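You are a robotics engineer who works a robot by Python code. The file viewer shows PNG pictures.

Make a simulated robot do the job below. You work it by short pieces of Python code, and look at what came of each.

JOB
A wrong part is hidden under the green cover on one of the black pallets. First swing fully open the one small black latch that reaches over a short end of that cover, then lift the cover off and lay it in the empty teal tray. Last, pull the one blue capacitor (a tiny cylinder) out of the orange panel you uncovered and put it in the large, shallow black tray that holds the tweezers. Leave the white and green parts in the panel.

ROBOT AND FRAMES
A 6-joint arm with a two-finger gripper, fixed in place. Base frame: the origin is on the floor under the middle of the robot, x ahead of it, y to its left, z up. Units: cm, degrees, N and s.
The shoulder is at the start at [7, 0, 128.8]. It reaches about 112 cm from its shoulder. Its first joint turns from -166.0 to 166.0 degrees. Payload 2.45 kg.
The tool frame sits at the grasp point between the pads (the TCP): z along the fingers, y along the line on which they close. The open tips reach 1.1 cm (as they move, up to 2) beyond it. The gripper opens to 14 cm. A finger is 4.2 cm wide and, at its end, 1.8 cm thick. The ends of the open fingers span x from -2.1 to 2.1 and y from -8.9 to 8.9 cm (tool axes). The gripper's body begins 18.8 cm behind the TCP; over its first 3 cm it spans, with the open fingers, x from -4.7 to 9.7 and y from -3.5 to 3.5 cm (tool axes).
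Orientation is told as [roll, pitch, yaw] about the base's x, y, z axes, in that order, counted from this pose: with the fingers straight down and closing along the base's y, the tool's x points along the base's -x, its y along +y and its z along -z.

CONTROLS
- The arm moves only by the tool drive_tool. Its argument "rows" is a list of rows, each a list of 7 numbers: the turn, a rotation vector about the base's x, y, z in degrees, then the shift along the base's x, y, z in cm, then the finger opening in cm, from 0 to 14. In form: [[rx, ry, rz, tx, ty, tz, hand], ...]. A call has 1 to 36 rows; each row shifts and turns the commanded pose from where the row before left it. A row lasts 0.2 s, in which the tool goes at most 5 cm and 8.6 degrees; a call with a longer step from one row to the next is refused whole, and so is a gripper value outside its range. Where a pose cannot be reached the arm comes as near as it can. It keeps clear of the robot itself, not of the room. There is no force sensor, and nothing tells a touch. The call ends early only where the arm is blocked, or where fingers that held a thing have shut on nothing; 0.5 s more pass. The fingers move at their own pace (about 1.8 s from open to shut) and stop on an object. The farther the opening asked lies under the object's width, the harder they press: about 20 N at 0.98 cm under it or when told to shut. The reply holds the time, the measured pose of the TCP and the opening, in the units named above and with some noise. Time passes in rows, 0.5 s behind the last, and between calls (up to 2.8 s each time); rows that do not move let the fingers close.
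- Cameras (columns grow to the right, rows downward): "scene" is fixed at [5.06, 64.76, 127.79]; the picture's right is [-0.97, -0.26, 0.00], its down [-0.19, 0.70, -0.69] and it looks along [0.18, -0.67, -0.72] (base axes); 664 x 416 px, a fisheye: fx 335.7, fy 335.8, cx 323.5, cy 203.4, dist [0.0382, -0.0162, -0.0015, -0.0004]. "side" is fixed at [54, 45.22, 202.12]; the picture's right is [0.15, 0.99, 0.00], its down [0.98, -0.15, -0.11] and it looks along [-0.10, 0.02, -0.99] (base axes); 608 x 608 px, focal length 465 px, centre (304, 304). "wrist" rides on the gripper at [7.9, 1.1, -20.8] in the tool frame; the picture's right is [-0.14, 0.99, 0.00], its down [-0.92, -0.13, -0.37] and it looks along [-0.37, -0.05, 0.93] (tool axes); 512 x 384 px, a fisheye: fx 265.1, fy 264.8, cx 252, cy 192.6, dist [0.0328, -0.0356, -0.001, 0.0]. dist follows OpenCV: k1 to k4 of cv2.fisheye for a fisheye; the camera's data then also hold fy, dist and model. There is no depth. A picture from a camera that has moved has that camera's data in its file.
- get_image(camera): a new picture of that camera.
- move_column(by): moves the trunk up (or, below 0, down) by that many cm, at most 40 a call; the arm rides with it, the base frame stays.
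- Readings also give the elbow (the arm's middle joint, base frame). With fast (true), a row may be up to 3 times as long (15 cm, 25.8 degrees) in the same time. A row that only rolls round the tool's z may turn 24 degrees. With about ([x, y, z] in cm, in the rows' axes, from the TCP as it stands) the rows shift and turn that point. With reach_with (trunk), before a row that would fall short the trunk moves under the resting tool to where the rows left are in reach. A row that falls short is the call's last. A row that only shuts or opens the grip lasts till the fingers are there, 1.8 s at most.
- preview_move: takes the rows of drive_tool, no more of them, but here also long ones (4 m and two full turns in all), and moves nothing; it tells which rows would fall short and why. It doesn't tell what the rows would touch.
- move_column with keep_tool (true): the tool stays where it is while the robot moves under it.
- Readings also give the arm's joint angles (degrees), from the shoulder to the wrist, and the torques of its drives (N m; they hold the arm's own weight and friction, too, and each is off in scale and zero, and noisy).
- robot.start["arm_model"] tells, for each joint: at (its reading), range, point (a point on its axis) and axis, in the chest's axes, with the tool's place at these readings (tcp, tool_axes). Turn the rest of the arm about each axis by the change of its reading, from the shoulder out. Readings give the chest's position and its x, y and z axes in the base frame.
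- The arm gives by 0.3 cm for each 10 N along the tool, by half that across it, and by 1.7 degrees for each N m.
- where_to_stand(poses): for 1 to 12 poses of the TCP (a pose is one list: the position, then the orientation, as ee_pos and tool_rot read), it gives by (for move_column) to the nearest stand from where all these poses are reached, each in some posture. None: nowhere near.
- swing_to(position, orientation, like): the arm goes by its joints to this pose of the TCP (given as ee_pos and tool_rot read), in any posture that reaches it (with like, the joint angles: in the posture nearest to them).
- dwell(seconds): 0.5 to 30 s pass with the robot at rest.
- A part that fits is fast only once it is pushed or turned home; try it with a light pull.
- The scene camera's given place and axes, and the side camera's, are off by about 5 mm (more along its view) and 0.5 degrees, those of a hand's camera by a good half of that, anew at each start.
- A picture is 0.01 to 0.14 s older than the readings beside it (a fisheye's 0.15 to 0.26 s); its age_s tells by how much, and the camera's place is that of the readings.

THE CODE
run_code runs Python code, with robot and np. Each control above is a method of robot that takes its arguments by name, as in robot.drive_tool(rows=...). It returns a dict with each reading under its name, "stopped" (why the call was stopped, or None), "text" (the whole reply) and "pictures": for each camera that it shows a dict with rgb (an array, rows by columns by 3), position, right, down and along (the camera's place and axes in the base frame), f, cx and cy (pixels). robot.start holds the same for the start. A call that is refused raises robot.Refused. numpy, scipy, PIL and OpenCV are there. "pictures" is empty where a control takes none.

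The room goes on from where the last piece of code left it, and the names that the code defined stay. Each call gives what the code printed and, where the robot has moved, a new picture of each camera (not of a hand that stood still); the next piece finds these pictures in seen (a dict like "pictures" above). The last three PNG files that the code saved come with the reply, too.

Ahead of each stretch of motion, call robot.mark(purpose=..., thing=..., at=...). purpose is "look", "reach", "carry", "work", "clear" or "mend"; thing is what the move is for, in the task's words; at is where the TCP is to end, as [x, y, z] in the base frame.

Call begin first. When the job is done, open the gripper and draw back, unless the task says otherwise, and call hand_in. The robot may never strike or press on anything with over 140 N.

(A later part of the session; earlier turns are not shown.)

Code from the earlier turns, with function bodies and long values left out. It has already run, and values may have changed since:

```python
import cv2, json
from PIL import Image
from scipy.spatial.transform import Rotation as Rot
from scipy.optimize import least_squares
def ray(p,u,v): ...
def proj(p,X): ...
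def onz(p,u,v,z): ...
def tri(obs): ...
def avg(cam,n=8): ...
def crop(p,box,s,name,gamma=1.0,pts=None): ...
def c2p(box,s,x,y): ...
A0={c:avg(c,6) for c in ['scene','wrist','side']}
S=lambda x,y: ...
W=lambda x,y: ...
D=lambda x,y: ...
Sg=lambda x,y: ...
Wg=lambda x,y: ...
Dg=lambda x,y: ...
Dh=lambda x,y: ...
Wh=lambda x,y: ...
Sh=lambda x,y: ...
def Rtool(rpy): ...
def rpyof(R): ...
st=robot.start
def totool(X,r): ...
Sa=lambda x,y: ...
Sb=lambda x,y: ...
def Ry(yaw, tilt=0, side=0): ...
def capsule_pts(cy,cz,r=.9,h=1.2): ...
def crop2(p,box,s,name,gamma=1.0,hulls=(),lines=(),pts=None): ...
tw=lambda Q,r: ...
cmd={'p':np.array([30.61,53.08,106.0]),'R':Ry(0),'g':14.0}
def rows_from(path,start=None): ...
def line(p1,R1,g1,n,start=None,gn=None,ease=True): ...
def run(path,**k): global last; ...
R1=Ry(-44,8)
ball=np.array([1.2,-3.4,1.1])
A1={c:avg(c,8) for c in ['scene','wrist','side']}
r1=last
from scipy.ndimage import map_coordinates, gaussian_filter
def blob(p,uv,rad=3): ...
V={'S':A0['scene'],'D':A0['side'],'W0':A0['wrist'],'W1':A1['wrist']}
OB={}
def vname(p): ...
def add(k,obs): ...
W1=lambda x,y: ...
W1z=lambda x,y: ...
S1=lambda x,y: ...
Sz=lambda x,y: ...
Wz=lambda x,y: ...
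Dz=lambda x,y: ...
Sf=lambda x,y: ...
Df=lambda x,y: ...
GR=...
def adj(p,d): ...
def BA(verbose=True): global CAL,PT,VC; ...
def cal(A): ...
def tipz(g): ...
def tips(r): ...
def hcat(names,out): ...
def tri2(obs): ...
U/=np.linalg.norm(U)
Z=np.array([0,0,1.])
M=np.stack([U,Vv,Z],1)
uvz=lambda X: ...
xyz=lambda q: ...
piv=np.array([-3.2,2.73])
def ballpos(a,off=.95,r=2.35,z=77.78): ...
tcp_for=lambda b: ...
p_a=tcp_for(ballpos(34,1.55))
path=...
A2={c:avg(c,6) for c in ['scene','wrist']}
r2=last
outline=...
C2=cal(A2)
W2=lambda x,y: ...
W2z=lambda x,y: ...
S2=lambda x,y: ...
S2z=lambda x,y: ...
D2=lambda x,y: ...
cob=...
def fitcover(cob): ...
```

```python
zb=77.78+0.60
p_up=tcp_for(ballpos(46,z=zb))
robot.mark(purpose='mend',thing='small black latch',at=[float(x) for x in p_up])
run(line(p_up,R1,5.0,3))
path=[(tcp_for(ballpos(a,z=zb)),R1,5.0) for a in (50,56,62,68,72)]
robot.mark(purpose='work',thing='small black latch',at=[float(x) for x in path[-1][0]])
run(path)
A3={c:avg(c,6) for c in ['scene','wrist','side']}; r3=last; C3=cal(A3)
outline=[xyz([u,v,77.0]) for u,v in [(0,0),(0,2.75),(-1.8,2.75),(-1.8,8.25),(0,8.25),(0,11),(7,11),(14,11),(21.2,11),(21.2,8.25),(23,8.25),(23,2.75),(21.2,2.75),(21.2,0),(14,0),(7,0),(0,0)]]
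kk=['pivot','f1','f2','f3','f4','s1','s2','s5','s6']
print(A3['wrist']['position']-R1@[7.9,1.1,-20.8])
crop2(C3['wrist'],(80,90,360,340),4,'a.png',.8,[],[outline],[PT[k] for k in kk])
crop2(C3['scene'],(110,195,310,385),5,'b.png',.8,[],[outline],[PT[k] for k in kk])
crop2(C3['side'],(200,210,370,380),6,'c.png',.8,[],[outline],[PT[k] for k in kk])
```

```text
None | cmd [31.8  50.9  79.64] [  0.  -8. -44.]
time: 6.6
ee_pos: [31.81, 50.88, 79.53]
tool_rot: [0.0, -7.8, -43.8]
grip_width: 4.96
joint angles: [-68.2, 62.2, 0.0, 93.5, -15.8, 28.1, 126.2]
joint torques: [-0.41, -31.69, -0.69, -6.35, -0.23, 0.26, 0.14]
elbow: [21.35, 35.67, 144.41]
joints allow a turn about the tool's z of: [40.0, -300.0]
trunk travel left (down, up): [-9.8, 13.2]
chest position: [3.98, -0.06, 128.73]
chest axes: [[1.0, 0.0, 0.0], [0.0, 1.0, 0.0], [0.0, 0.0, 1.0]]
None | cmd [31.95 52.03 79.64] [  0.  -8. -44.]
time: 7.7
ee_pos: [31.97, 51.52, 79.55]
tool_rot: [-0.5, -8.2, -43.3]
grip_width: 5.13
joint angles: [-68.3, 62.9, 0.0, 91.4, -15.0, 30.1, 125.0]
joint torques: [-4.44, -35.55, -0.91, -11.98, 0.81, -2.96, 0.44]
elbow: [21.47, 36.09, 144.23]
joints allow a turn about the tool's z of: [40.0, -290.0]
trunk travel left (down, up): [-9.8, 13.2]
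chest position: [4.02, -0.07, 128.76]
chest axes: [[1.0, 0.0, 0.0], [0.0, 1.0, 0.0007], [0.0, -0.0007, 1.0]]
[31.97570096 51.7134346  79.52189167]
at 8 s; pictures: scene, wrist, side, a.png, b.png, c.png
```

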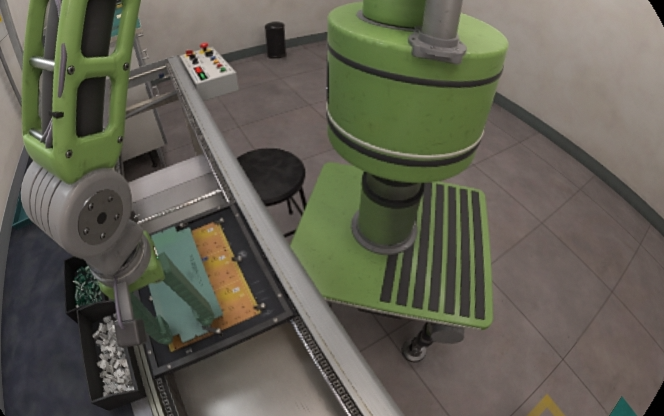

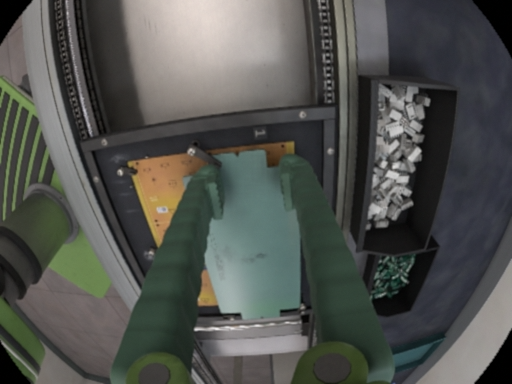

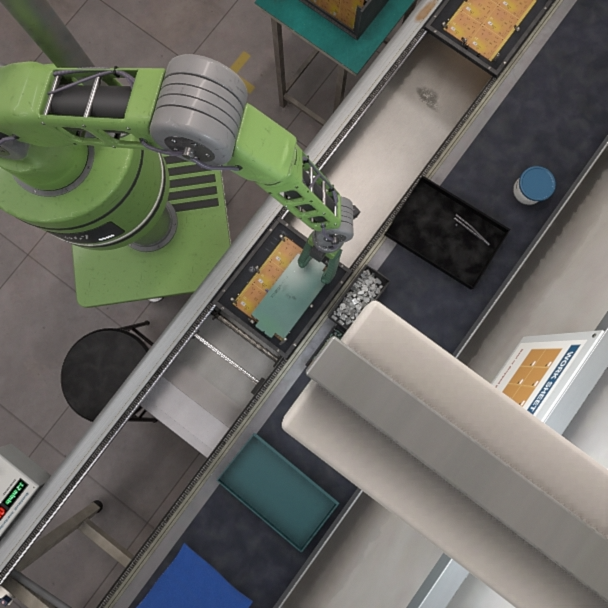

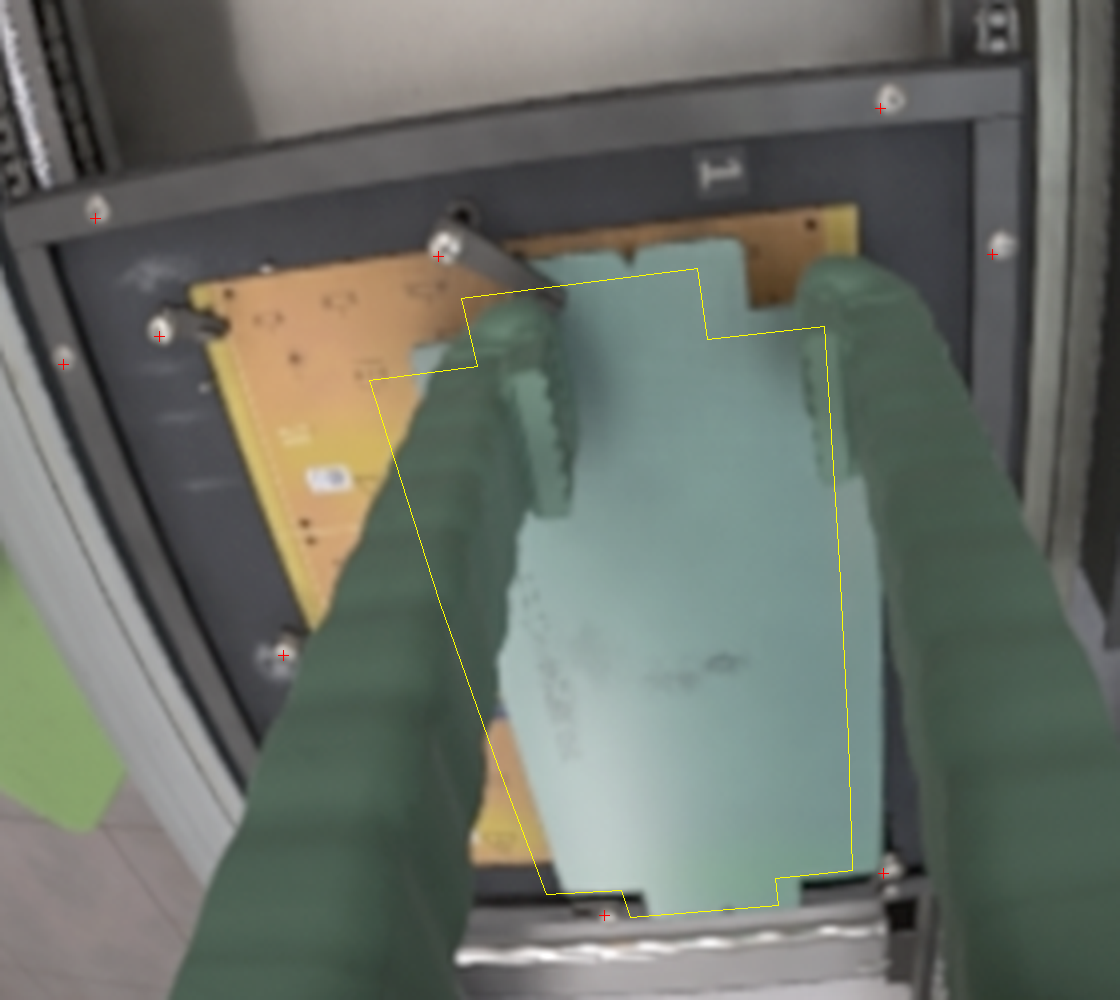

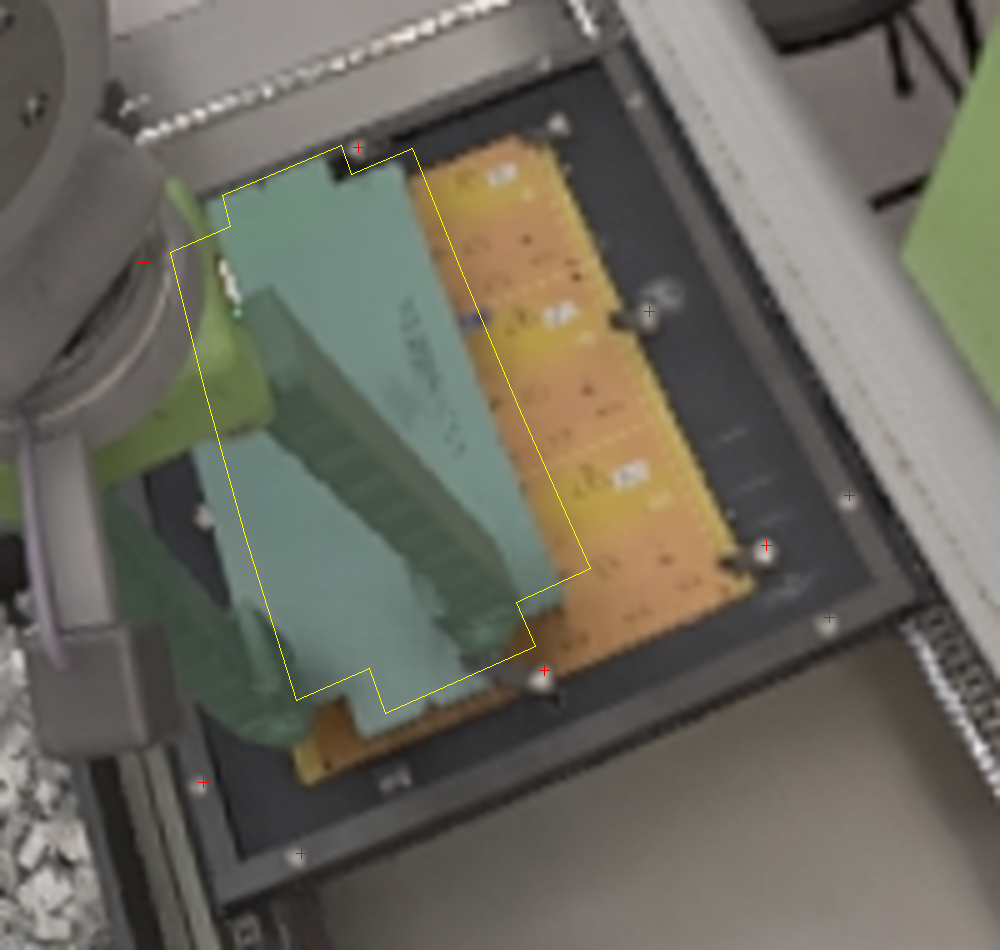

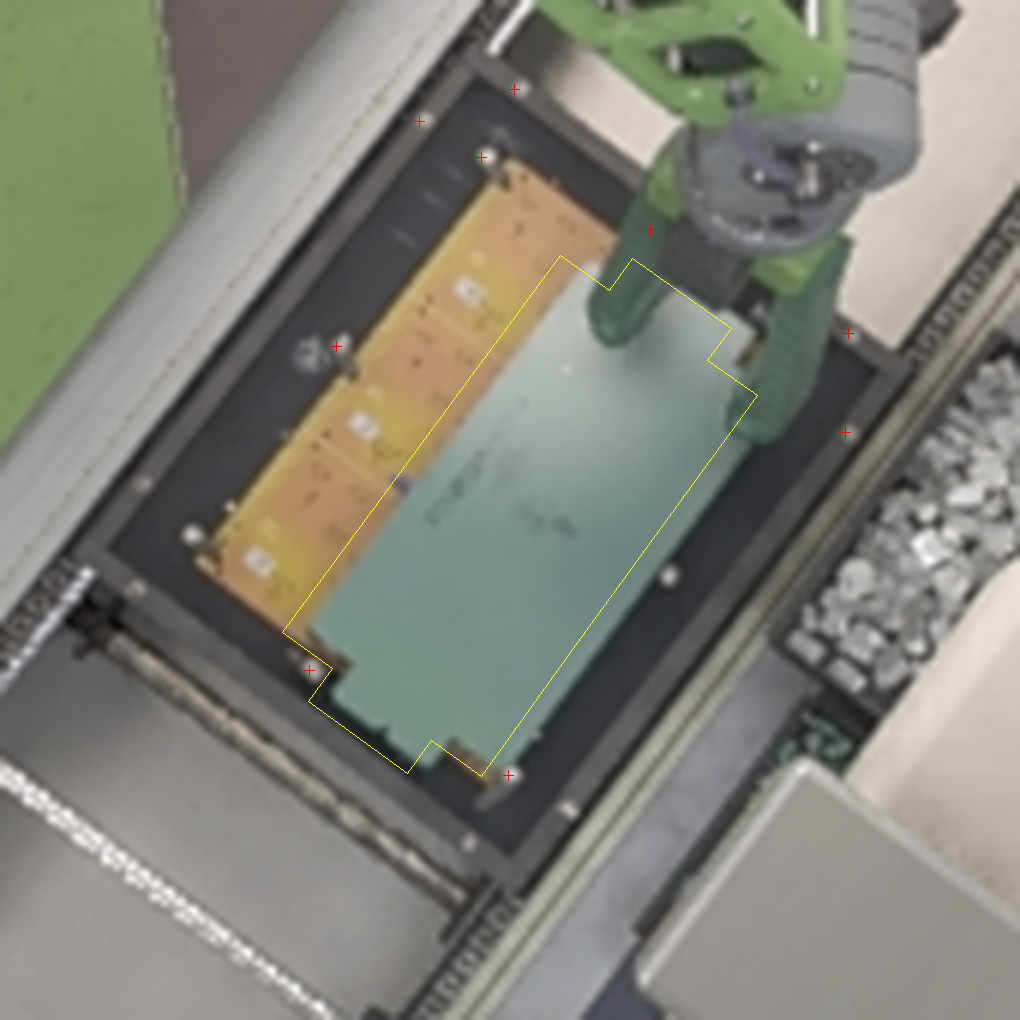

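```python
b=blob(A3['scene'],c2p((110,195),5,541,679),2); b0=blob(A0['scene'],OB['pivot']['S'],2)
dp=uvz(onz(VC['S'],*b,77.86))-uvz(onz(VC['S'],*b0,77.86)); print(dp)
piv=np.array([-3.2,2.72])+dp[:2]
ballR=np.array([1.2,3.4,1.1])
def rpos(a,z=zb+.05,dv=0):
    t=np.radians(a); e=np.array([np.cos(t),np.sin(t)]); n=np.array([-np.sin(t),np.cos(t)])
    q=piv+(2.85*e+[-.45,.93] if a>0 else 2.4*e+.93*n)
    return xyz([q[0],q[1]+dv,z])-R1@ballR
p0=cmd['p']; p1=rpos(52,dv=.15)
path=[(p0+(p1-p0)*e+Z*h+U*du,R1,5.0) for e,h,du in [(.1,.03,.3),(.3,.2,.45),(.56,.25,.35),(.8,.15,.1),(.94,.03,0),(1,0,0)]]
path+=[(rpos(a),R1,5.0) for a in (46,37,27,17,7,-3,-13,-22,-28)]
print(np.array([uvz(q[0]) for q in path]).round(2),uvz(p0))
robot.mark(purpose='work',thing='small black latch',at=[float(x) for x in path[-1][0]])
run(path)
A4={c:avg(c,4) for c in ['scene','wrist','side']}; r4=last; C4=cal(A4)
crop2(C4['wrist'],(120,80,400,330),4,'a.png',.8,[],[outline],[PT[k] for k in kk])
crop2(C4['scene'],(110,195,310,385),5,'b.png',.8,[],[outline],[PT[k] for k in kk])
```

```text
[-0.18871851  0.19010139  0.        ]
[[-0.29  7.55 79.67]
 [-0.24  6.5  79.85]
 [-0.47  5.14 79.91]
 [-0.84  3.88 79.83]
 [-1.02  3.15 79.71]
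 [-1.05  2.84 79.69]
 [-0.82  2.49 79.69]
 [-0.52  2.16 79.69]
 [-0.26  1.73 79.69]
 [-0.08  1.27 79.69]
 [ 0.03  0.79 79.69]
 [ 0.09  0.31 79.69]
 [ 0.2  -0.12 79.69]
 [ 0.22 -0.53 79.69]
 [ 0.21 -0.79 79.69]] [-0.53805416  8.07232231 79.6363026 ]
None | cmd [26.31 45.14 79.69] [  0.  -8. -44.]
time: 11.3
ee_pos: [26.34, 45.16, 79.61]
tool_rot: [0.2, -7.9, -44.0]
grip_width: 4.95
joint angles: [-71.5, 57.8, 0.0, 107.7, -22.5, 19.1, 137.0]
joint torques: [-0.93, -30.1, -0.78, -4.14, -0.07, 0.3, 0.14]
elbow: [18.72, 35.29, 147.53]
joints allow a turn about the tool's z of: [30.0, -310.0]
trunk travel left (down, up): [-9.8, 13.2]
chest position: [3.94, -0.06, 128.71]
chest axes: [[1.0, 0.0, 0.0], [0.0, 1.0, 0.0], [0.0, 0.0, 1.0]]
at 11 s; pictures: scene, wrist, side, a.png, b.png
```

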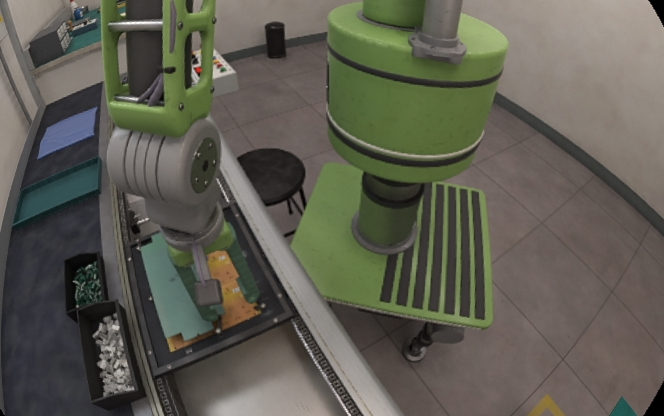

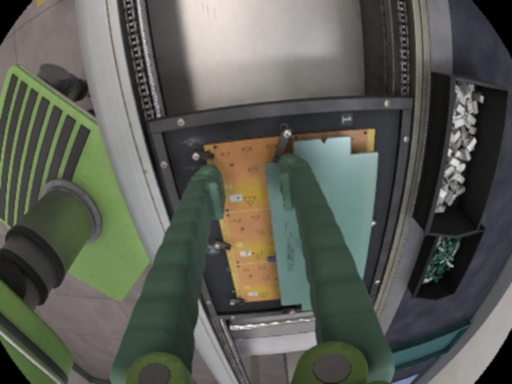

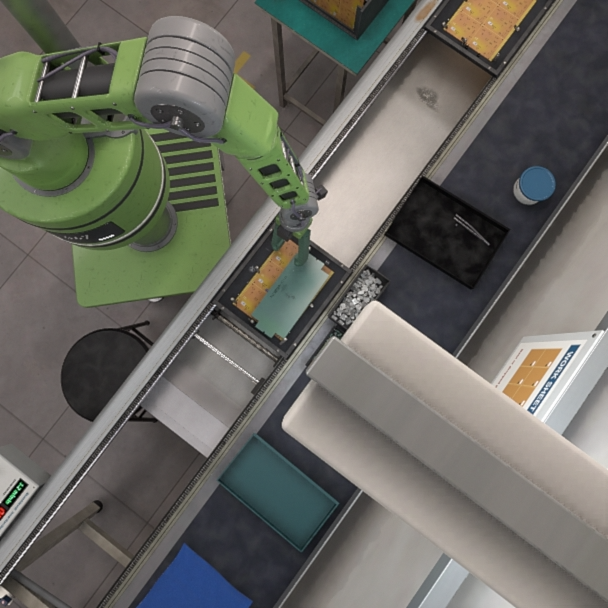

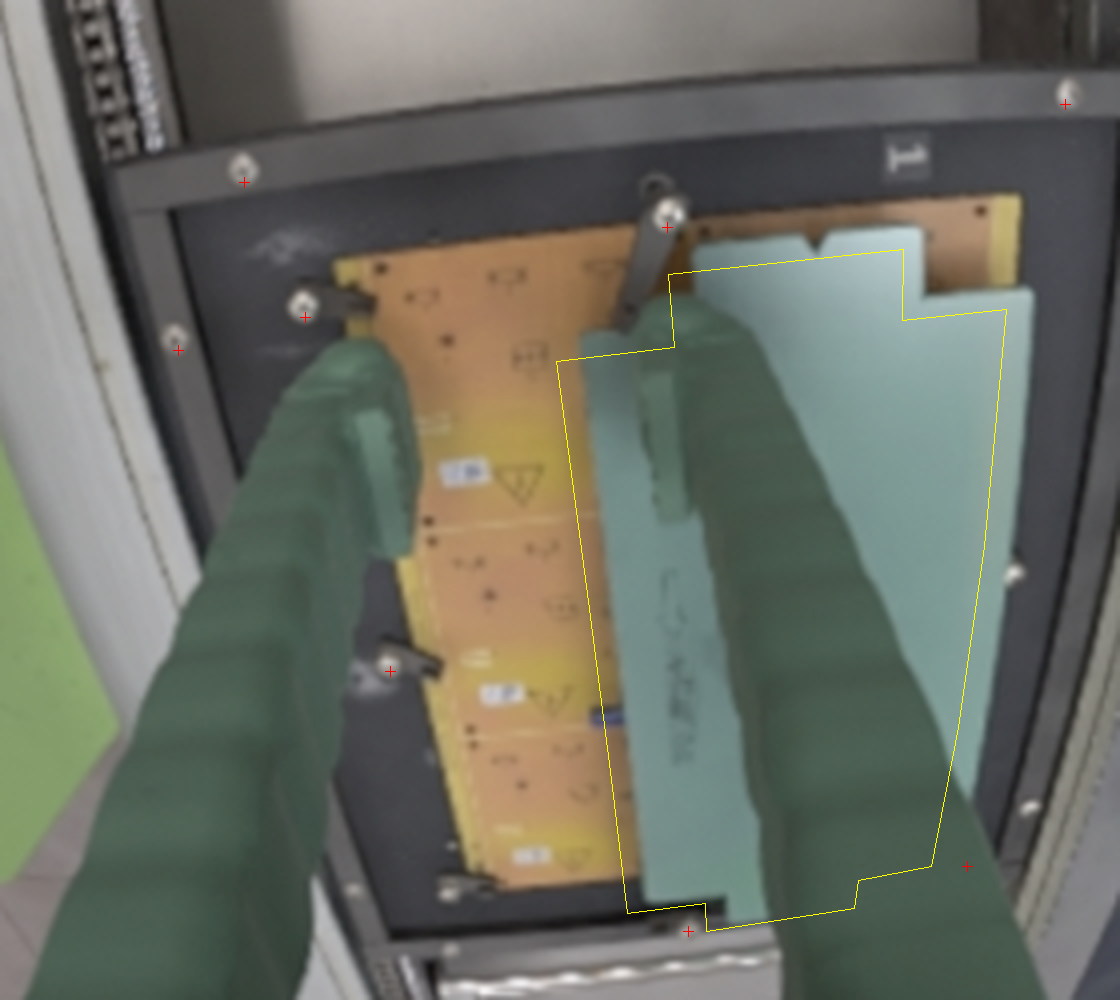

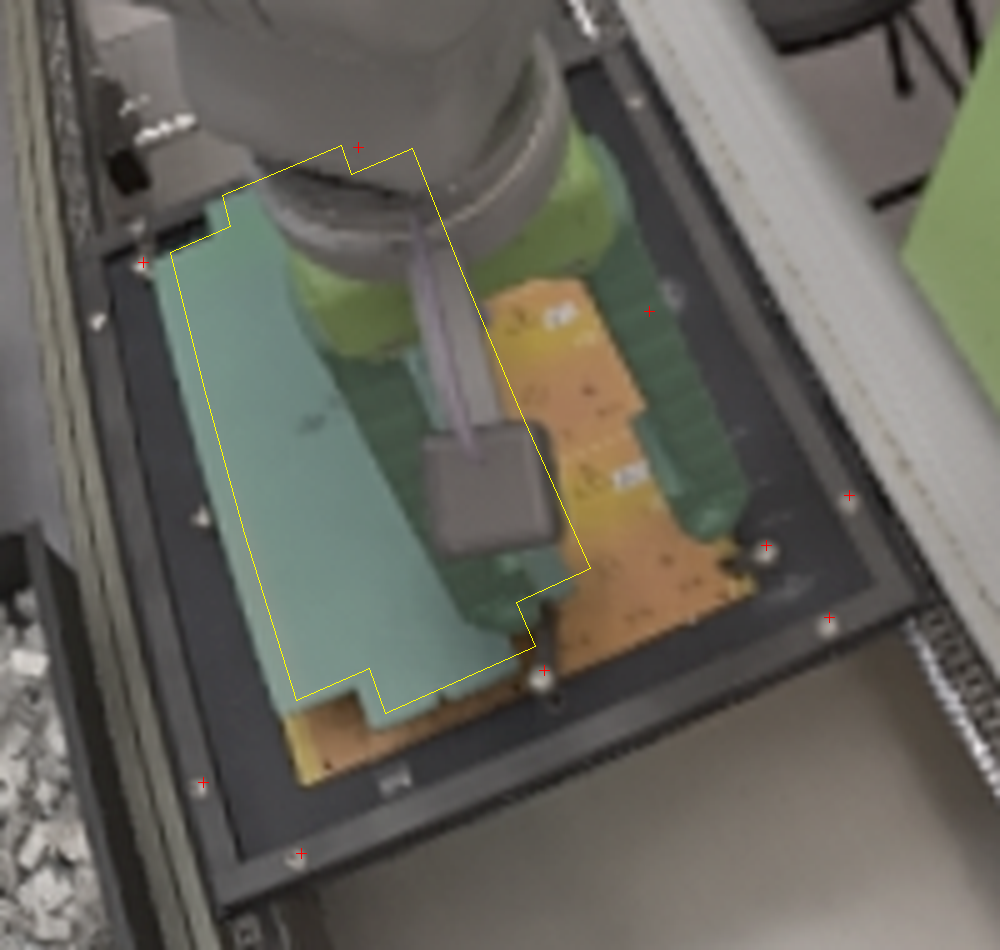

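```python
am=robot.start['arm_model']
def fk(q):
    T=np.eye(4); ax=[]; pt=[]
    for i in range(7):
        a=np.array(am['axis'][i]); p=np.array(am['point'][i])
        ax.append(T[:3,:3]@a); pt.append(T[:3,:3]@p+T[:3,3])
        Ri=Rot.from_rotvec(a*(q[i]-am['at'][i]),degrees=True).as_matrix(); Ti=np.eye(4); Ti[:3,:3]=Ri; Ti[:3,3]=p-Ri@p; T=T@Ti
    return T[:3,:3]@am['tcp']+T[:3,3],np.array(ax),np.array(pt)
def force(r,ref):
    t,ax,pt=fk(r['joint angles']); J=np.cross(ax,(t-pt)/100); w=np.array([1,.5,0,1,3,3,0])
    return np.linalg.lstsq(J*w[:,None],(np.array(r['joint torques'])-ref['joint torques'])*w,rcond=None)[0]@M
def rpos2(a,r=2.25):
    t=np.radians(a); e=np.array([np.cos(t),np.sin(t)]); n=np.array([-np.sin(t),np.cos(t)])
    q=piv+r*e+.9*n
    return xyz([q[0],q[1],zb+.05])-R1@ballR
robot.mark(purpose='work',thing='small black latch',at=[float(x) for x in rpos2(-62)])
run([(rpos2(a),R1,5.0) for a in (-35,-45,-55,-62)])
print('force uvz',force(last,r4).round(1))
A5={c:avg(c,4) for c in ['wrist']}; r5=last; C5=cal(A5)
crop2(C5['wrist'],(150,90,410,260),4,'a.png',.8,tips(r5))
```

```text
None | cmd [24.93 44.73 79.69] [  0.  -8. -44.]
time: 12.4
ee_pos: [24.96, 44.76, 79.74]
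tool_rot: [0.3, -7.9, -44.0]
grip_width: 5.01
joint angles: [-72.8, 57.3, 0.0, 109.3, -23.5, 18.2, 139.3]
joint torques: [-0.39, -29.31, -0.76, -4.26, 0.0, 0.37, 0.03]
elbow: [18.15, 35.63, 147.96]
joints allow a turn about the tool's z of: [30.0, -310.0]
trunk travel left (down, up): [-9.8, 13.2]
chest position: [3.94, -0.06, 128.71]
chest axes: [[1.0, 0.0, 0.0], [0.0, 1.0, 0.0], [0.0, 0.0, 1.0]]
force uvz [ 0.7  0.4 -1.3]
at 12 s; pictures: scene, wrist, side, a.png
```

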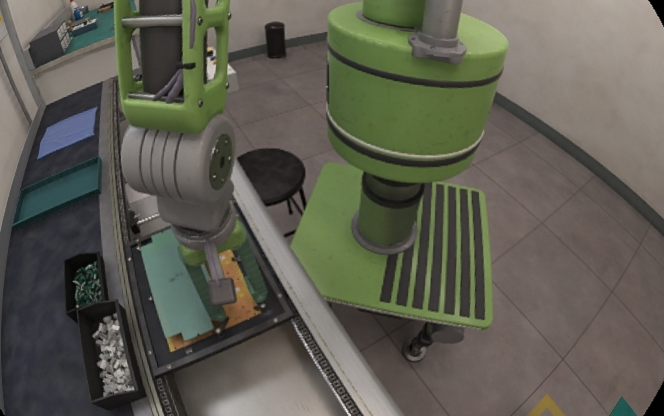

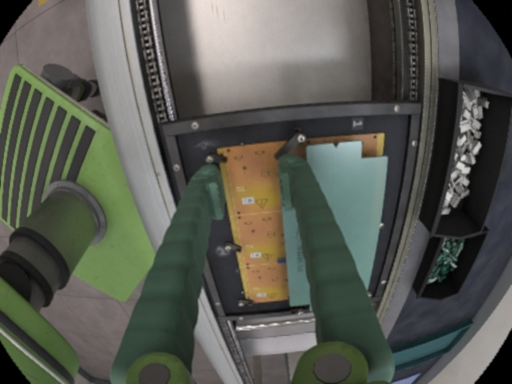

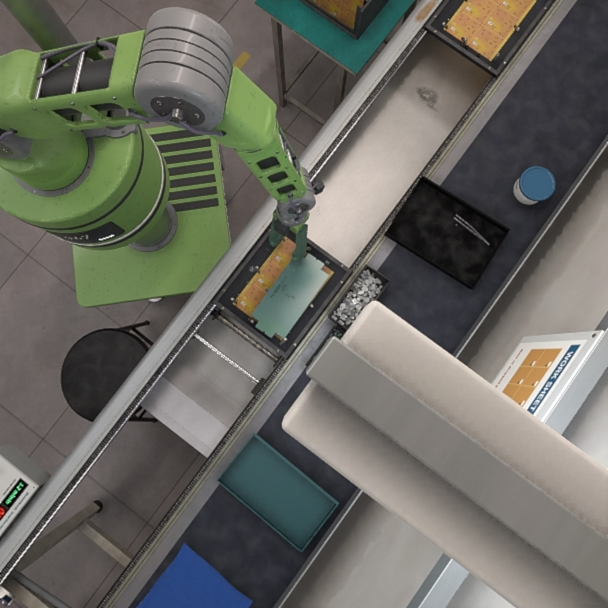

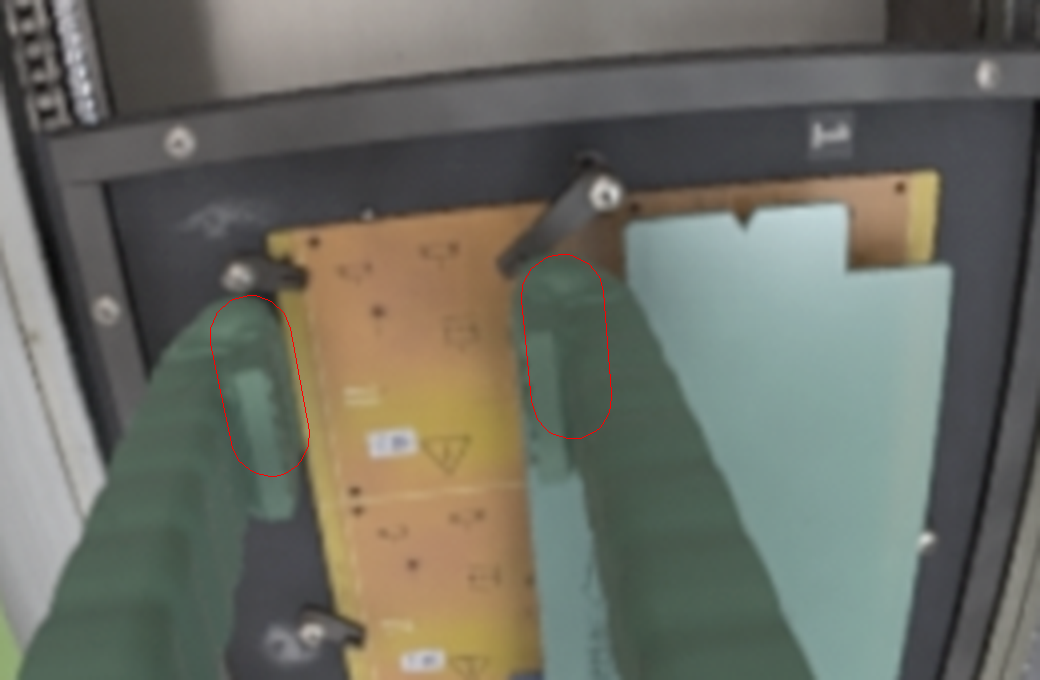

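```python
robot.mark(purpose='work',thing='small black latch',at=[float(x) for x in rpos2(-100)])
a=-62
for a1 in (-81,-100):
    run([(rpos2(x),R1,5.0) for x in np.linspace(a,a1,3)[1:]]); a=a1
    f=force(last,r5); print('force uvz',f.round(1))
    if np.linalg.norm(f[:2])>3: break
A6={c:avg(c,4) for c in ['wrist']}; r6=last; C6=cal(A6)
crop2(C6['wrist'],(150,90,410,260),4,'a.png',.8,tips(r6))
```

```text
None | cmd [24.13 44.78 79.69] [  0.  -8. -44.]
time: 13.3
ee_pos: [24.23, 44.72, 79.61]
tool_rot: [0.2, -7.9, -44.0]
grip_width: 4.96
joint angles: [-73.6, 57.4, 0.0, 109.5, -23.5, 18.1, 140.2]
joint torques: [-0.48, -30.07, -0.99, -4.08, -0.1, 0.26, 0.11]
elbow: [17.49, 35.56, 147.78]
joints allow a turn about the tool's z of: [30.0, -310.0]
trunk travel left (down, up): [-9.8, 13.2]
chest position: [3.96, -0.06, 128.71]
chest axes: [[1.0, 0.0, -0.0001], [0.0, 1.0, 0.0], [0.0001, 0.0, 1.0]]
force uvz [-0.2  0.1  0.5]
None | cmd [23.4  45.09 79.69] [  0.  -8. -44.]
time: 13.9
ee_pos: [23.65, 45.04, 79.56]
tool_rot: [0.2, -8.1, -44.2]
grip_width: 5.04
joint angles: [-74.6, 57.4, 0.0, 109.4, -23.1, 18.4, 141.0]
joint torques: [-3.67, -29.81, -0.87, -4.23, 0.18, -0.45, -0.13]
elbow: [16.97, 35.83, 147.86]
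joints allow a turn about the tool's z of: [30.0, -310.0]
trunk travel left (down, up): [-9.8, 13.2]
chest position: [3.99, -0.08, 128.71]
chest axes: [[1.0, -0.0001, -0.0004], [0.0001, 1.0, 0.0001], [0.0004, -0.0001, 1.0]]
force uvz [-5.2 -2.4  0.3]
at 14 s; pictures: scene, wrist, side, a.png
```

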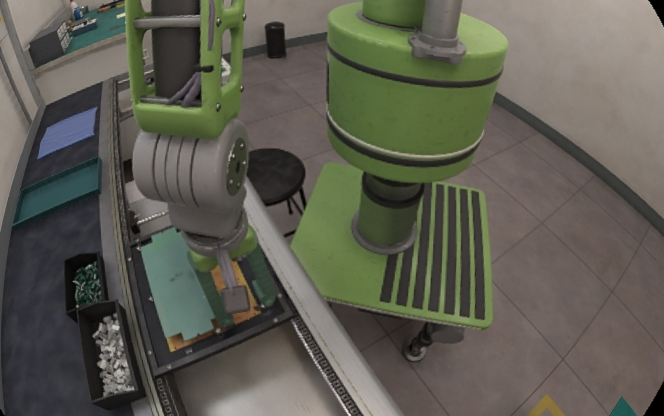

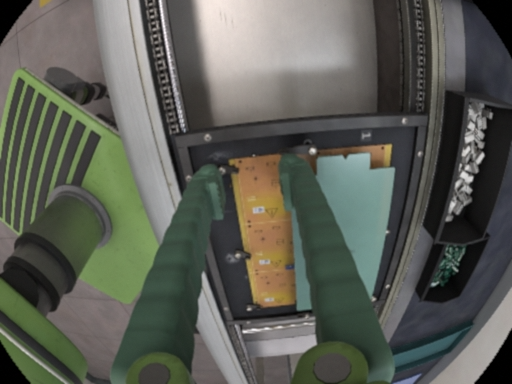

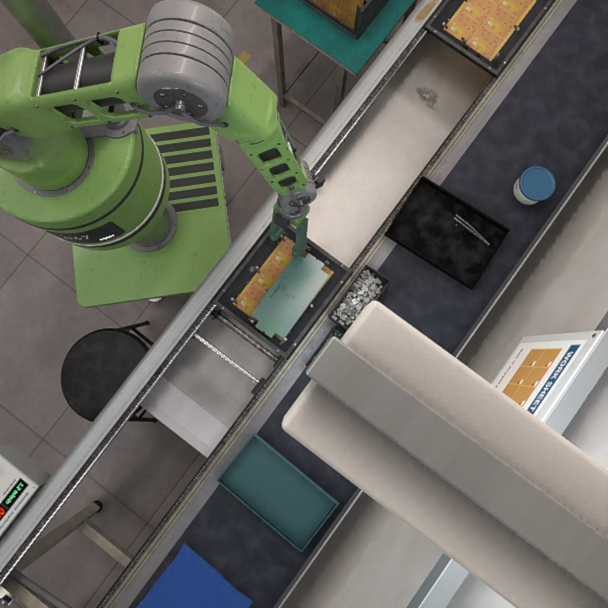

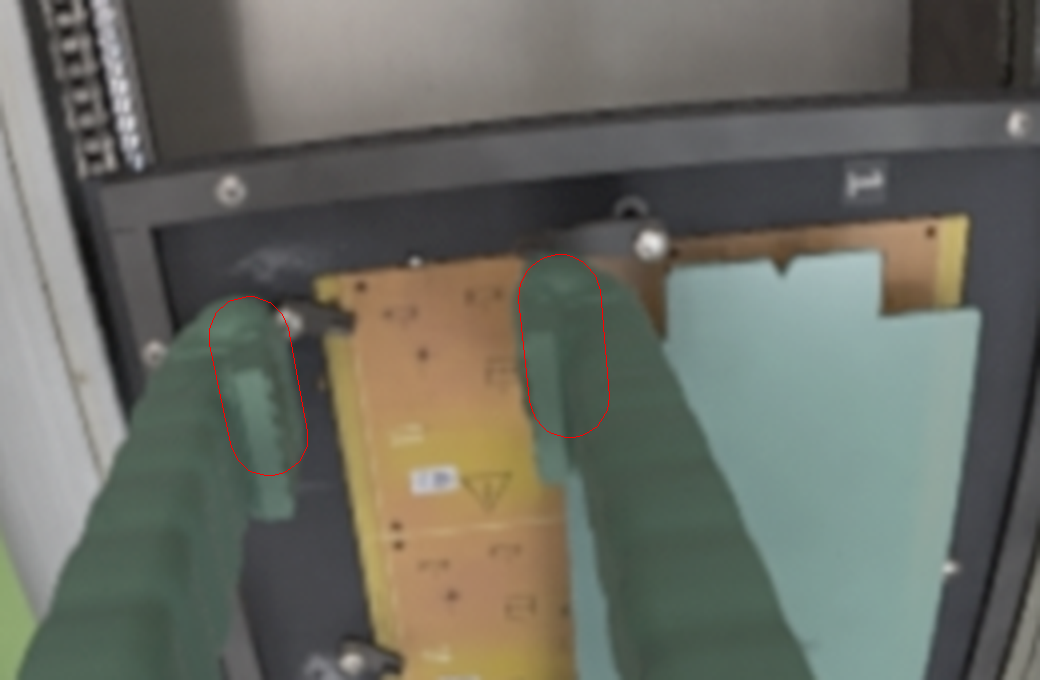

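```python
A6={c:avg(c,10) for c in ['wrist','scene','side']}; C6=cal(A6)
crop(A6['scene'],(5,145,115,235),10,'a.png',0.7)
crop(A6['side'],(210,425,345,560),8,'b.png',0.7)
crop(A6['wrist'],(170,100,440,340),4,'c.png',0.8)
```

```text
at 14 s; pictures: a.png, b.png, c.png
```

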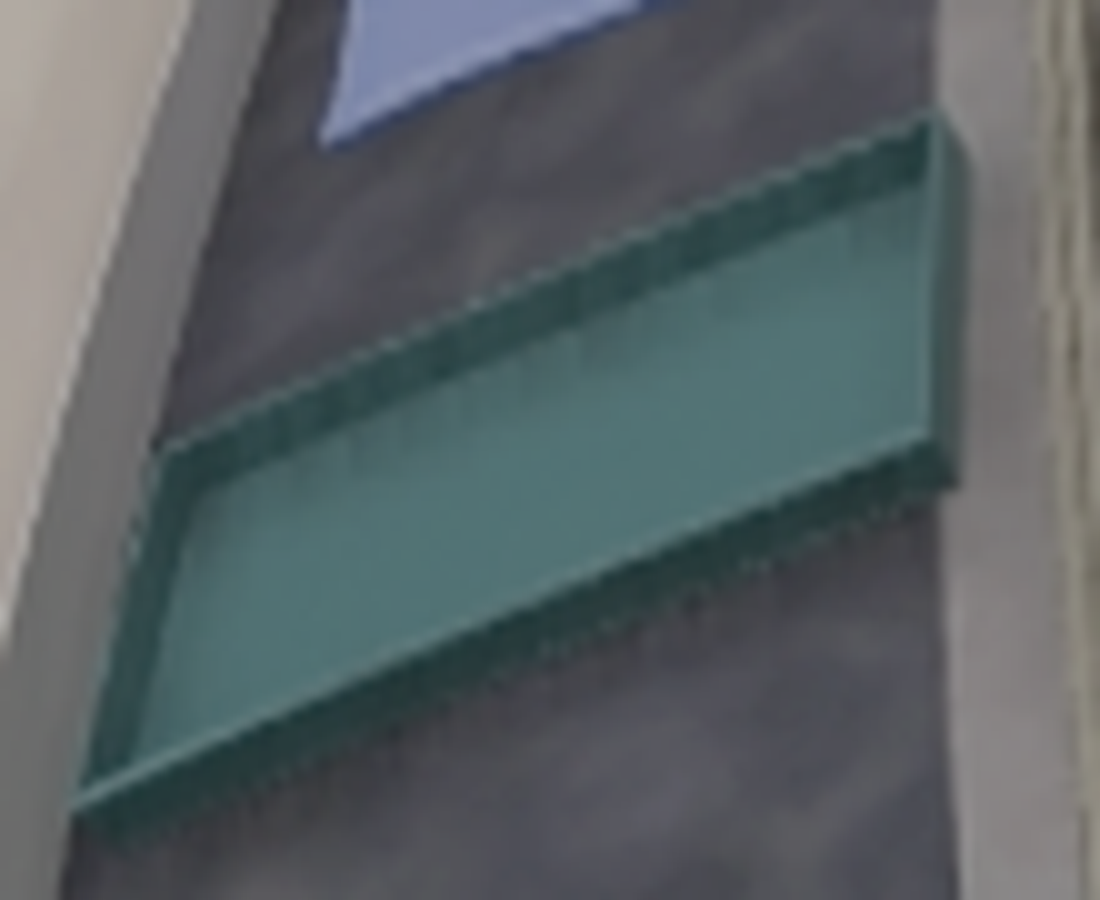

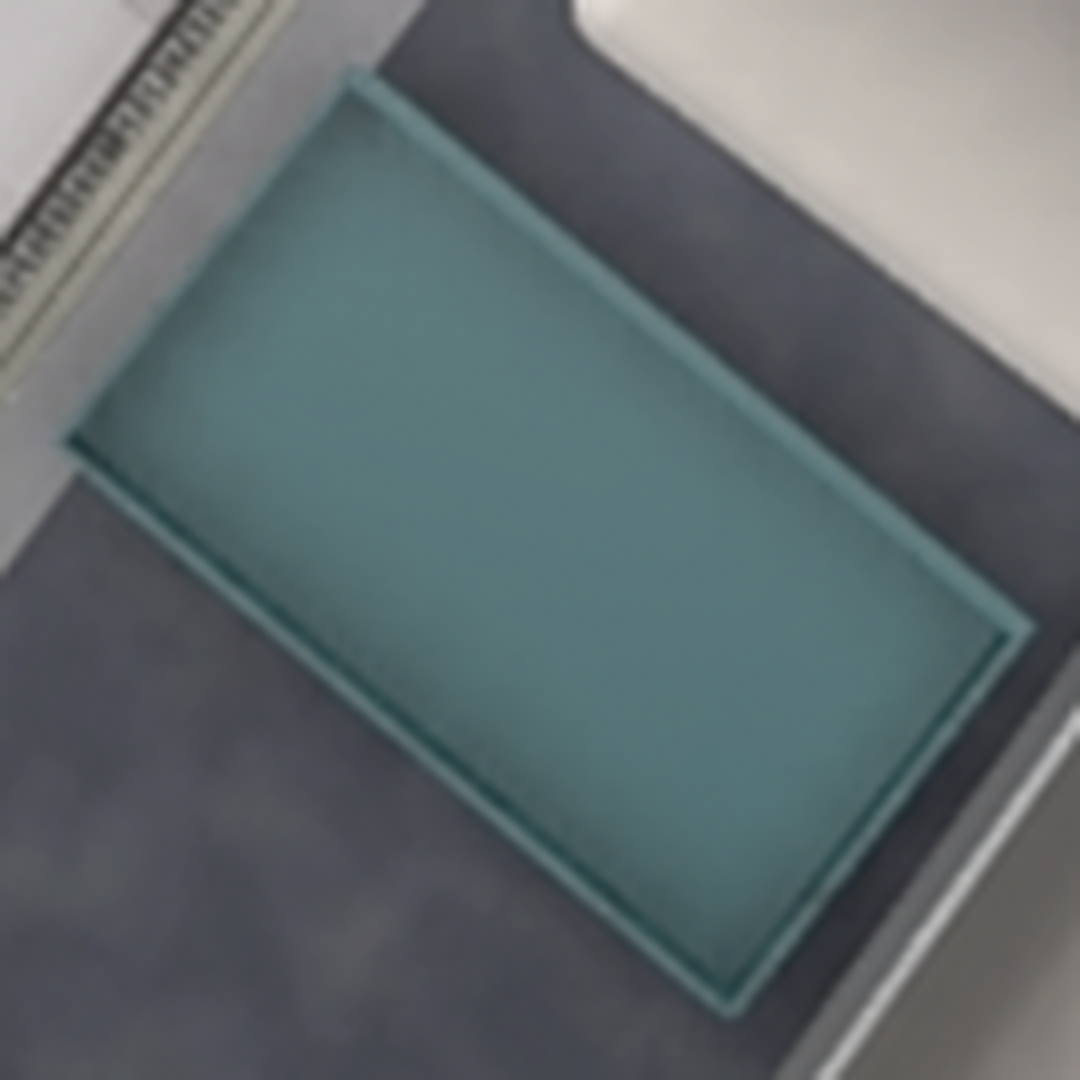

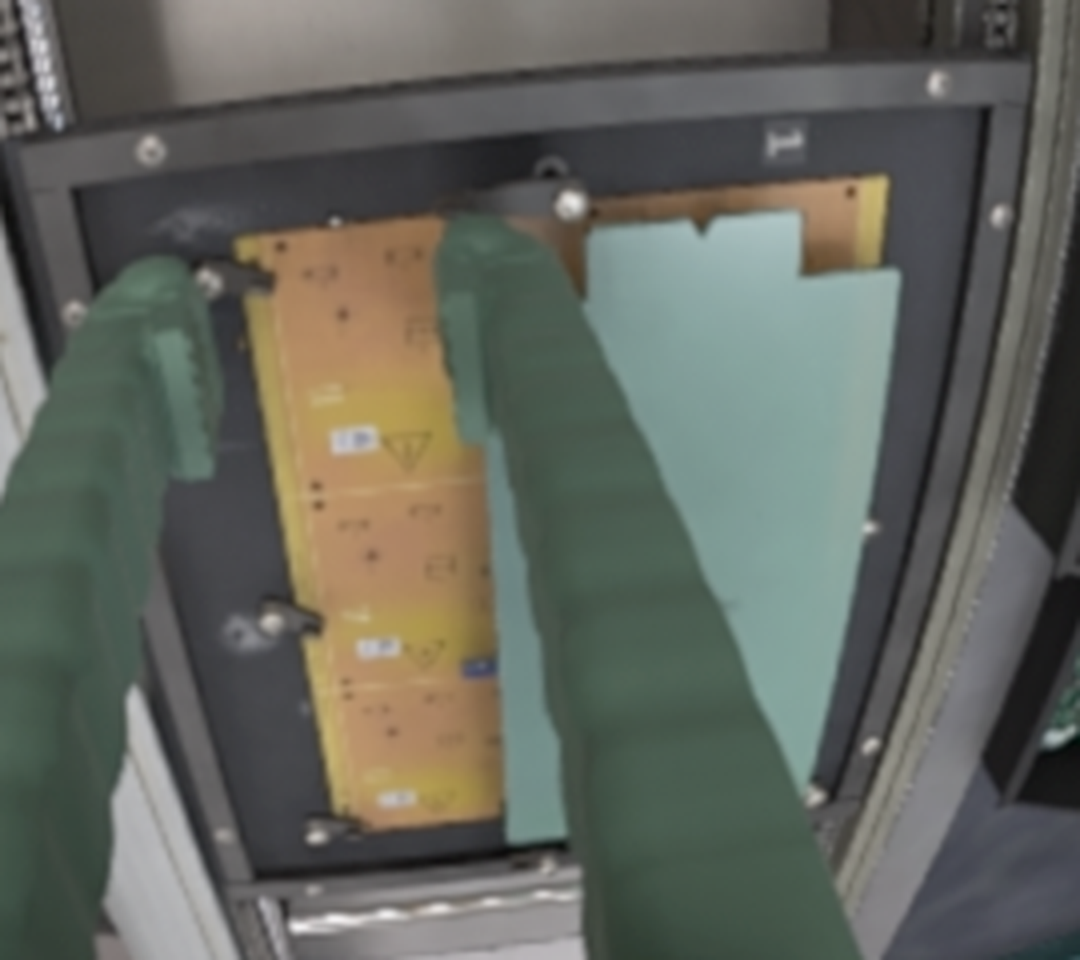

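```python
V['W4']=A4['wrist']; V['W6']=A6['wrist']
W4=lambda x,y:('W4',c2p((120,80),4,x,y)); W6=lambda x,y:('W6',c2p((170,100),4,x,y))
St=lambda x,y:('S',c2p((5,145),10,x,y)); Dt=lambda x,y:('D',c2p((210,425),8,x,y))
add('nf1',[W4(244,168),W6(151,149),S2(827,625),D2(521,87)]); add('nf2',[W4(175,338),W6(75,313),S2(848,502),D2(424,120)])
add('nf3',[W4(1068,93),W6(939,83),S2(297,858)]); add('nf4',[W6(1001,216),S2(199,785),D2(850,433)])
add('nf5',[W4(1029,808),W6(871,744),S2(98,321),D2(569,808)]); add('nf6',[W4(353,889),W6(225,835),S2(635,101),D2(142,484)]); add('nf8',[W4(451,949),W6(315,890),D2(135,590)])
add('ns1',[W4(303,305),W6(208,281),S2(764,552),D2(487,156)]); add('ns2',[W4(388,664),W6(272,623),D2(342,345)]); add('ns3',[W4(450,891),W6(318,833),D2(194,534)])
add('npivot',[W4(669,213),W6(570,203),S2(541,679)]); add('ns4',[S2(203,518),D2(670,575)])
add('npc',[W4(1022,193),W6(890,175),S2(306,786)]); add('nh1',[W4(981,210),W6(851,191),S2(327,763)]); add('nh2',[W4(447,340),W6(343,314),S2(664,560),D2(520,229)]); add('nh3',[W4(381,268),W6(281,246)])
add('nw1',[W4(464,472),W6(353,440),S2(629,474),D2(469,291)]); add('nw2',[W4(502,693),W6(378,647),S2(559,316),D2(364,424)]); add('nw3',[W4(531,856),W6(397,798),D2(259,561)])
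add('nc2',[W4(1035,288),W6(902,268),S2(277,715)]); add('nin2',[W4(923,296),W6(801,276),S2(353,690)]); add('ntab2',[W4(922,226),W6(802,210),S2(369,732)]); add('ntab1',[W4(692,246),W6(587,228)])
add('nc1',[W4(580,335),S2(573,593)]); add('nc4',[W4(645,905),W6(506,845)]); add('nnotch',[W4(817,257),W6(703,239)])
GR[0]+=['nf1','nf2','nf3','nf4','nf5','nf6','nf8']; GR[2]+=['ns1','ns2','ns3','ns4']; GR[3]+=['npc','nh1','nh2','nh3','nw1','nw2','nw3']; GR.append(['pivot','npivot'])
add('tNL',[St(930,432),Dt(348,82)]); add('tNR',[St(936,108),Dt(57,441)]); add('tFL',[St(73,807),Dt(1031,630)]); add('tFR',[St(160,455),Dt(731,1020)])
add('tNLb',[St(958,488),Dt(356,62)]); add('tFRf',[St(192,490),Dt(722,990)])
BA(['pivot','c1','f1','pc','tNL','tNR','tFL','tFR','tNLb','tFRf'])
for k in PT:
    if k[0] in 'nt': print(k,uvz(PT[k]).round(2),{v:round(float(np.linalg.norm(proj(VC[v],PT[k])-uv)),1) for v,uv in OB[k].items()})
for a,b in [('tNL','tNR'),('tFL','tFR'),('tNL','tFL'),('tNR','tFR')]:
    d=PT[b]-PT[a]; print(a,b,np.linalg.norm(d).round(2),np.degrees(np.arctan2(d[1],d[0])).round(1))
def ortho(p,z,u0,u1,v0,v1,s,frame=xyz):
    vv,uu=np.meshgrid(np.arange(v0,v1,1/s),np.arange(u0,u1,1/s)); X=frame(np.stack([uu,vv,0*uu+z],-1)); uv=proj(p,X).astype(np.float32)
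    return cv2.remap(p['rgb'],uv[...,0],uv[...,1],cv2.INTER_CUBIC)
ims=[]
for p in (cal(A1)['wrist'],cal(A0)['scene'],cal(A0)['wrist']):
    o=ortho(p,76,-3,24,-1,12,30).astype(float); o=o-gaussian_filter(o,(25,25,0)); ims.append(np.clip(128+12*gaussian_filter(o,(2,2,0)),0,255).astype(np.uint8))
Image.fromarray(np.hstack(ims)).save('a.png')
```

```text
rms 0.7024706583112106
[[ 0.05  0.31  0.31 -0.19  0.09  0.18]
 [-0.05 -0.06  0.51 -0.24 -0.11 -0.06]
 [ 0.13  0.2  -0.01 -0.13 -0.14  0.04]
 [ 0.02  0.   -0.02  0.03 -0.07  0.2 ]
 [-0.03  0.05 -0.05 -0.03  0.02 -0.36]
 [-0.04 -0.1   0.01  0.03 -0.06  0.06]
 [ 0.09  0.03 -0.02 -0.04  0.02  0.14]
 [-0.01  0.01  0.11 -0.02  0.06 -0.17]]
pivot [26.25 50.06 77.74] [0.12 0.13 0.28] {'S': 0.3, 'W0': 0.1, 'D': 0.1, 'W1': 0.1, 'W2': 0.2}
c1 [26.65 45.88 76.89] [0.12 0.13 0.27] {'S': 0.5, 'W0': 0.5, 'D': 0.3, 'W1': 0.4}
f1 [18.49 44.9  76.26] [0.12 0.13 0.27] {'S': 0.1, 'W0': 0.4, 'D': 0.0, 'W1': 0.1, 'W2': 0.3}
pc [33.37 55.97 75.48] [0.12 0.13 0.27] {'S': 0.2, 'W0': 0.5, 'D': 0.2, 'W1': 0.2, 'W2': 0.5}
tNL [73.06 28.71 77.95] [0.23 0.21 0.31] {'S': 0.4, 'W0': 0.5, 'D': 0.5}
tNR [83.08 17.92 78.  ] [0.26 0.25 0.31] {'S': 0.7, 'D': 0.2}
tFL [93.36 47.94 78.  ] [0.27 0.23 0.31] {'W0': 0.2, 'D': 0.5, 'S': 0.5}
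tFR [103.71  36.88  77.96] [0.31 0.26 0.31] {'W0': 0.6, 'D': 0.2, 'S': 0.3}
tNLb [72.88 28.82 76.13] [0.22 0.21 0.32] {'S': 0.0, 'D': 0.0}
tFRf [103.45  36.61  76.37] [0.32 0.27 0.36] {'S': 0.1, 'D': 0.1}
tab2 [-1.84  8.1  76.91] {'S': 0.4, 'W0': 0.2, 'D': 0.3, 'W1': 0.2}
tab3 [22.85  8.15 76.9 ] {'W1': 0.4, 'S': 0.3, 'D': 0.3}
tab4 [22.81  2.66 76.89] {'W1': 0.1, 'S': 0.2, 'D': 0.5}
tw [-32.76  42.08  77.41] {'W0': 0.3, 'D': 0.3}
tw2 [-34.71  30.05  77.04] {'W0': 0.3, 'D': 0.4}
tNL [45.23 19.9  77.95] {'S': 0.4, 'W0': 0.5, 'D': 0.5}
tNR [59.93 19.11 78.  ] {'S': 0.7, 'D': 0.2}
tFL [46.45 47.84 78.  ] {'W0': 0.2, 'D': 0.5, 'S': 0.5}
tFR [61.58 47.08 77.96] {'W0': 0.6, 'D': 0.2, 'S': 0.3}
nf1 [-5.47 -6.19 76.26] {'W4': 0.1, 'W6': 0.1, 'S': 0.2, 'D': 0.1}
nf2 [-1.68 -8.92 76.25] {'W4': 0.1, 'W6': 0.1, 'S': 0.0, 'D': 0.1}
nf3 [-5.02 12.95 76.27] {'W4': 0.1, 'W6': 0.3, 'S': 0.3}
nf4 [-1.19 15.4  76.26] {'W6': 0.1, 'S': 0.2, 'D': 0.1}
nf5 [19.95 14.9  76.24] {'W4': 0.3, 'W6': 0.3, 'S': 0.3, 'D': 0.3}
nf6 [19.39 -9.4  76.25] {'W4': 0.3, 'W6': 0.2, 'S': 0.2, 'D': 0.2}
nf8 [23.53 -6.72 76.27] {'W4': 0.1, 'W6': 0.3, 'D': 0.1}
ns1 [-1.99 -5.55 76.23] {'W4': 0.3, 'W6': 0.4, 'S': 0.1, 'D': 0.1}
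ns2 [ 9.05 -5.83 76.24] {'W4': 0.1, 'W6': 0.2, 'D': 0.3}
ns3 [19.87 -6.06 76.22] {'W4': 0.1, 'W6': 0.2, 'D': 0.1}
npivot [-3.43  2.92 77.74] {'W4': 0.1, 'W6': 0.3, 'S': 0.3}
ns4 [ 8.83 12.51 76.23] {'S': 0.0, 'D': 0.1}
npc [-2.35 12.11 75.5 ] {'W4': 0.2, 'W6': 0.2, 'S': 0.7}
nh1 [-1.98 11.   75.49] {'W4': 0.1, 'W6': 0.2, 'S': 0.4}
nh2 [-0.25 -2.47 75.48] {'W4': 0.0, 'W6': 0.2, 'S': 0.3, 'D': 0.1}
nh3 [-2.34 -3.71 75.49] {'W4': 0.1, 'W6': 0.1}
nw1 [ 3.5  -2.69 75.49] {'W4': 0.1, 'W6': 0.2, 'S': 0.2, 'D': 0.1}
nw2 [11.3  -2.89 75.49] {'W4': 0.1, 'W6': 0.2, 'S': 0.3, 'D': 0.2}
nw3 [19.18 -3.08 75.49] {'W4': 0.2, 'W6': 0.1, 'D': 0.1}
nc2 [-0.56 11.68 77.35] {'W4': 0.1, 'W6': 0.2, 'S': 0.3}
nin2 [-0.41  9.02 76.77] {'W4': 0.3, 'W6': 0.3, 'S': 0.4}
ntab2 [-2.14  8.99 76.7 ] {'W4': 0.3, 'W6': 0.1, 'S': 0.3}
ntab1 [-2.25  3.52 76.63] {'W4': 0.2, 'W6': 0.2}
nc1 [-0.21  0.77 76.15] {'W4': 0.3, 'S': 0.6}
nc4 [21.52  0.67 76.53] {'W4': 0.1, 'W6': 0.1}
nnotch [-1.67  6.38 76.72] {'W4': 0.1, 'W6': 0.1}
tNLb [45.02 19.85 76.13] {'S': 0.0, 'D': 0.0}
tFRf [61.58 46.7  76.37] {'S': 0.1, 'D': 0.1}
tNL tNR 14.72 -47.1
tFL tFR 15.15 -46.9
tNL tFL 27.96 43.5
tNR tFR 28.02 42.6
at 14 s; pictures: a.png
```

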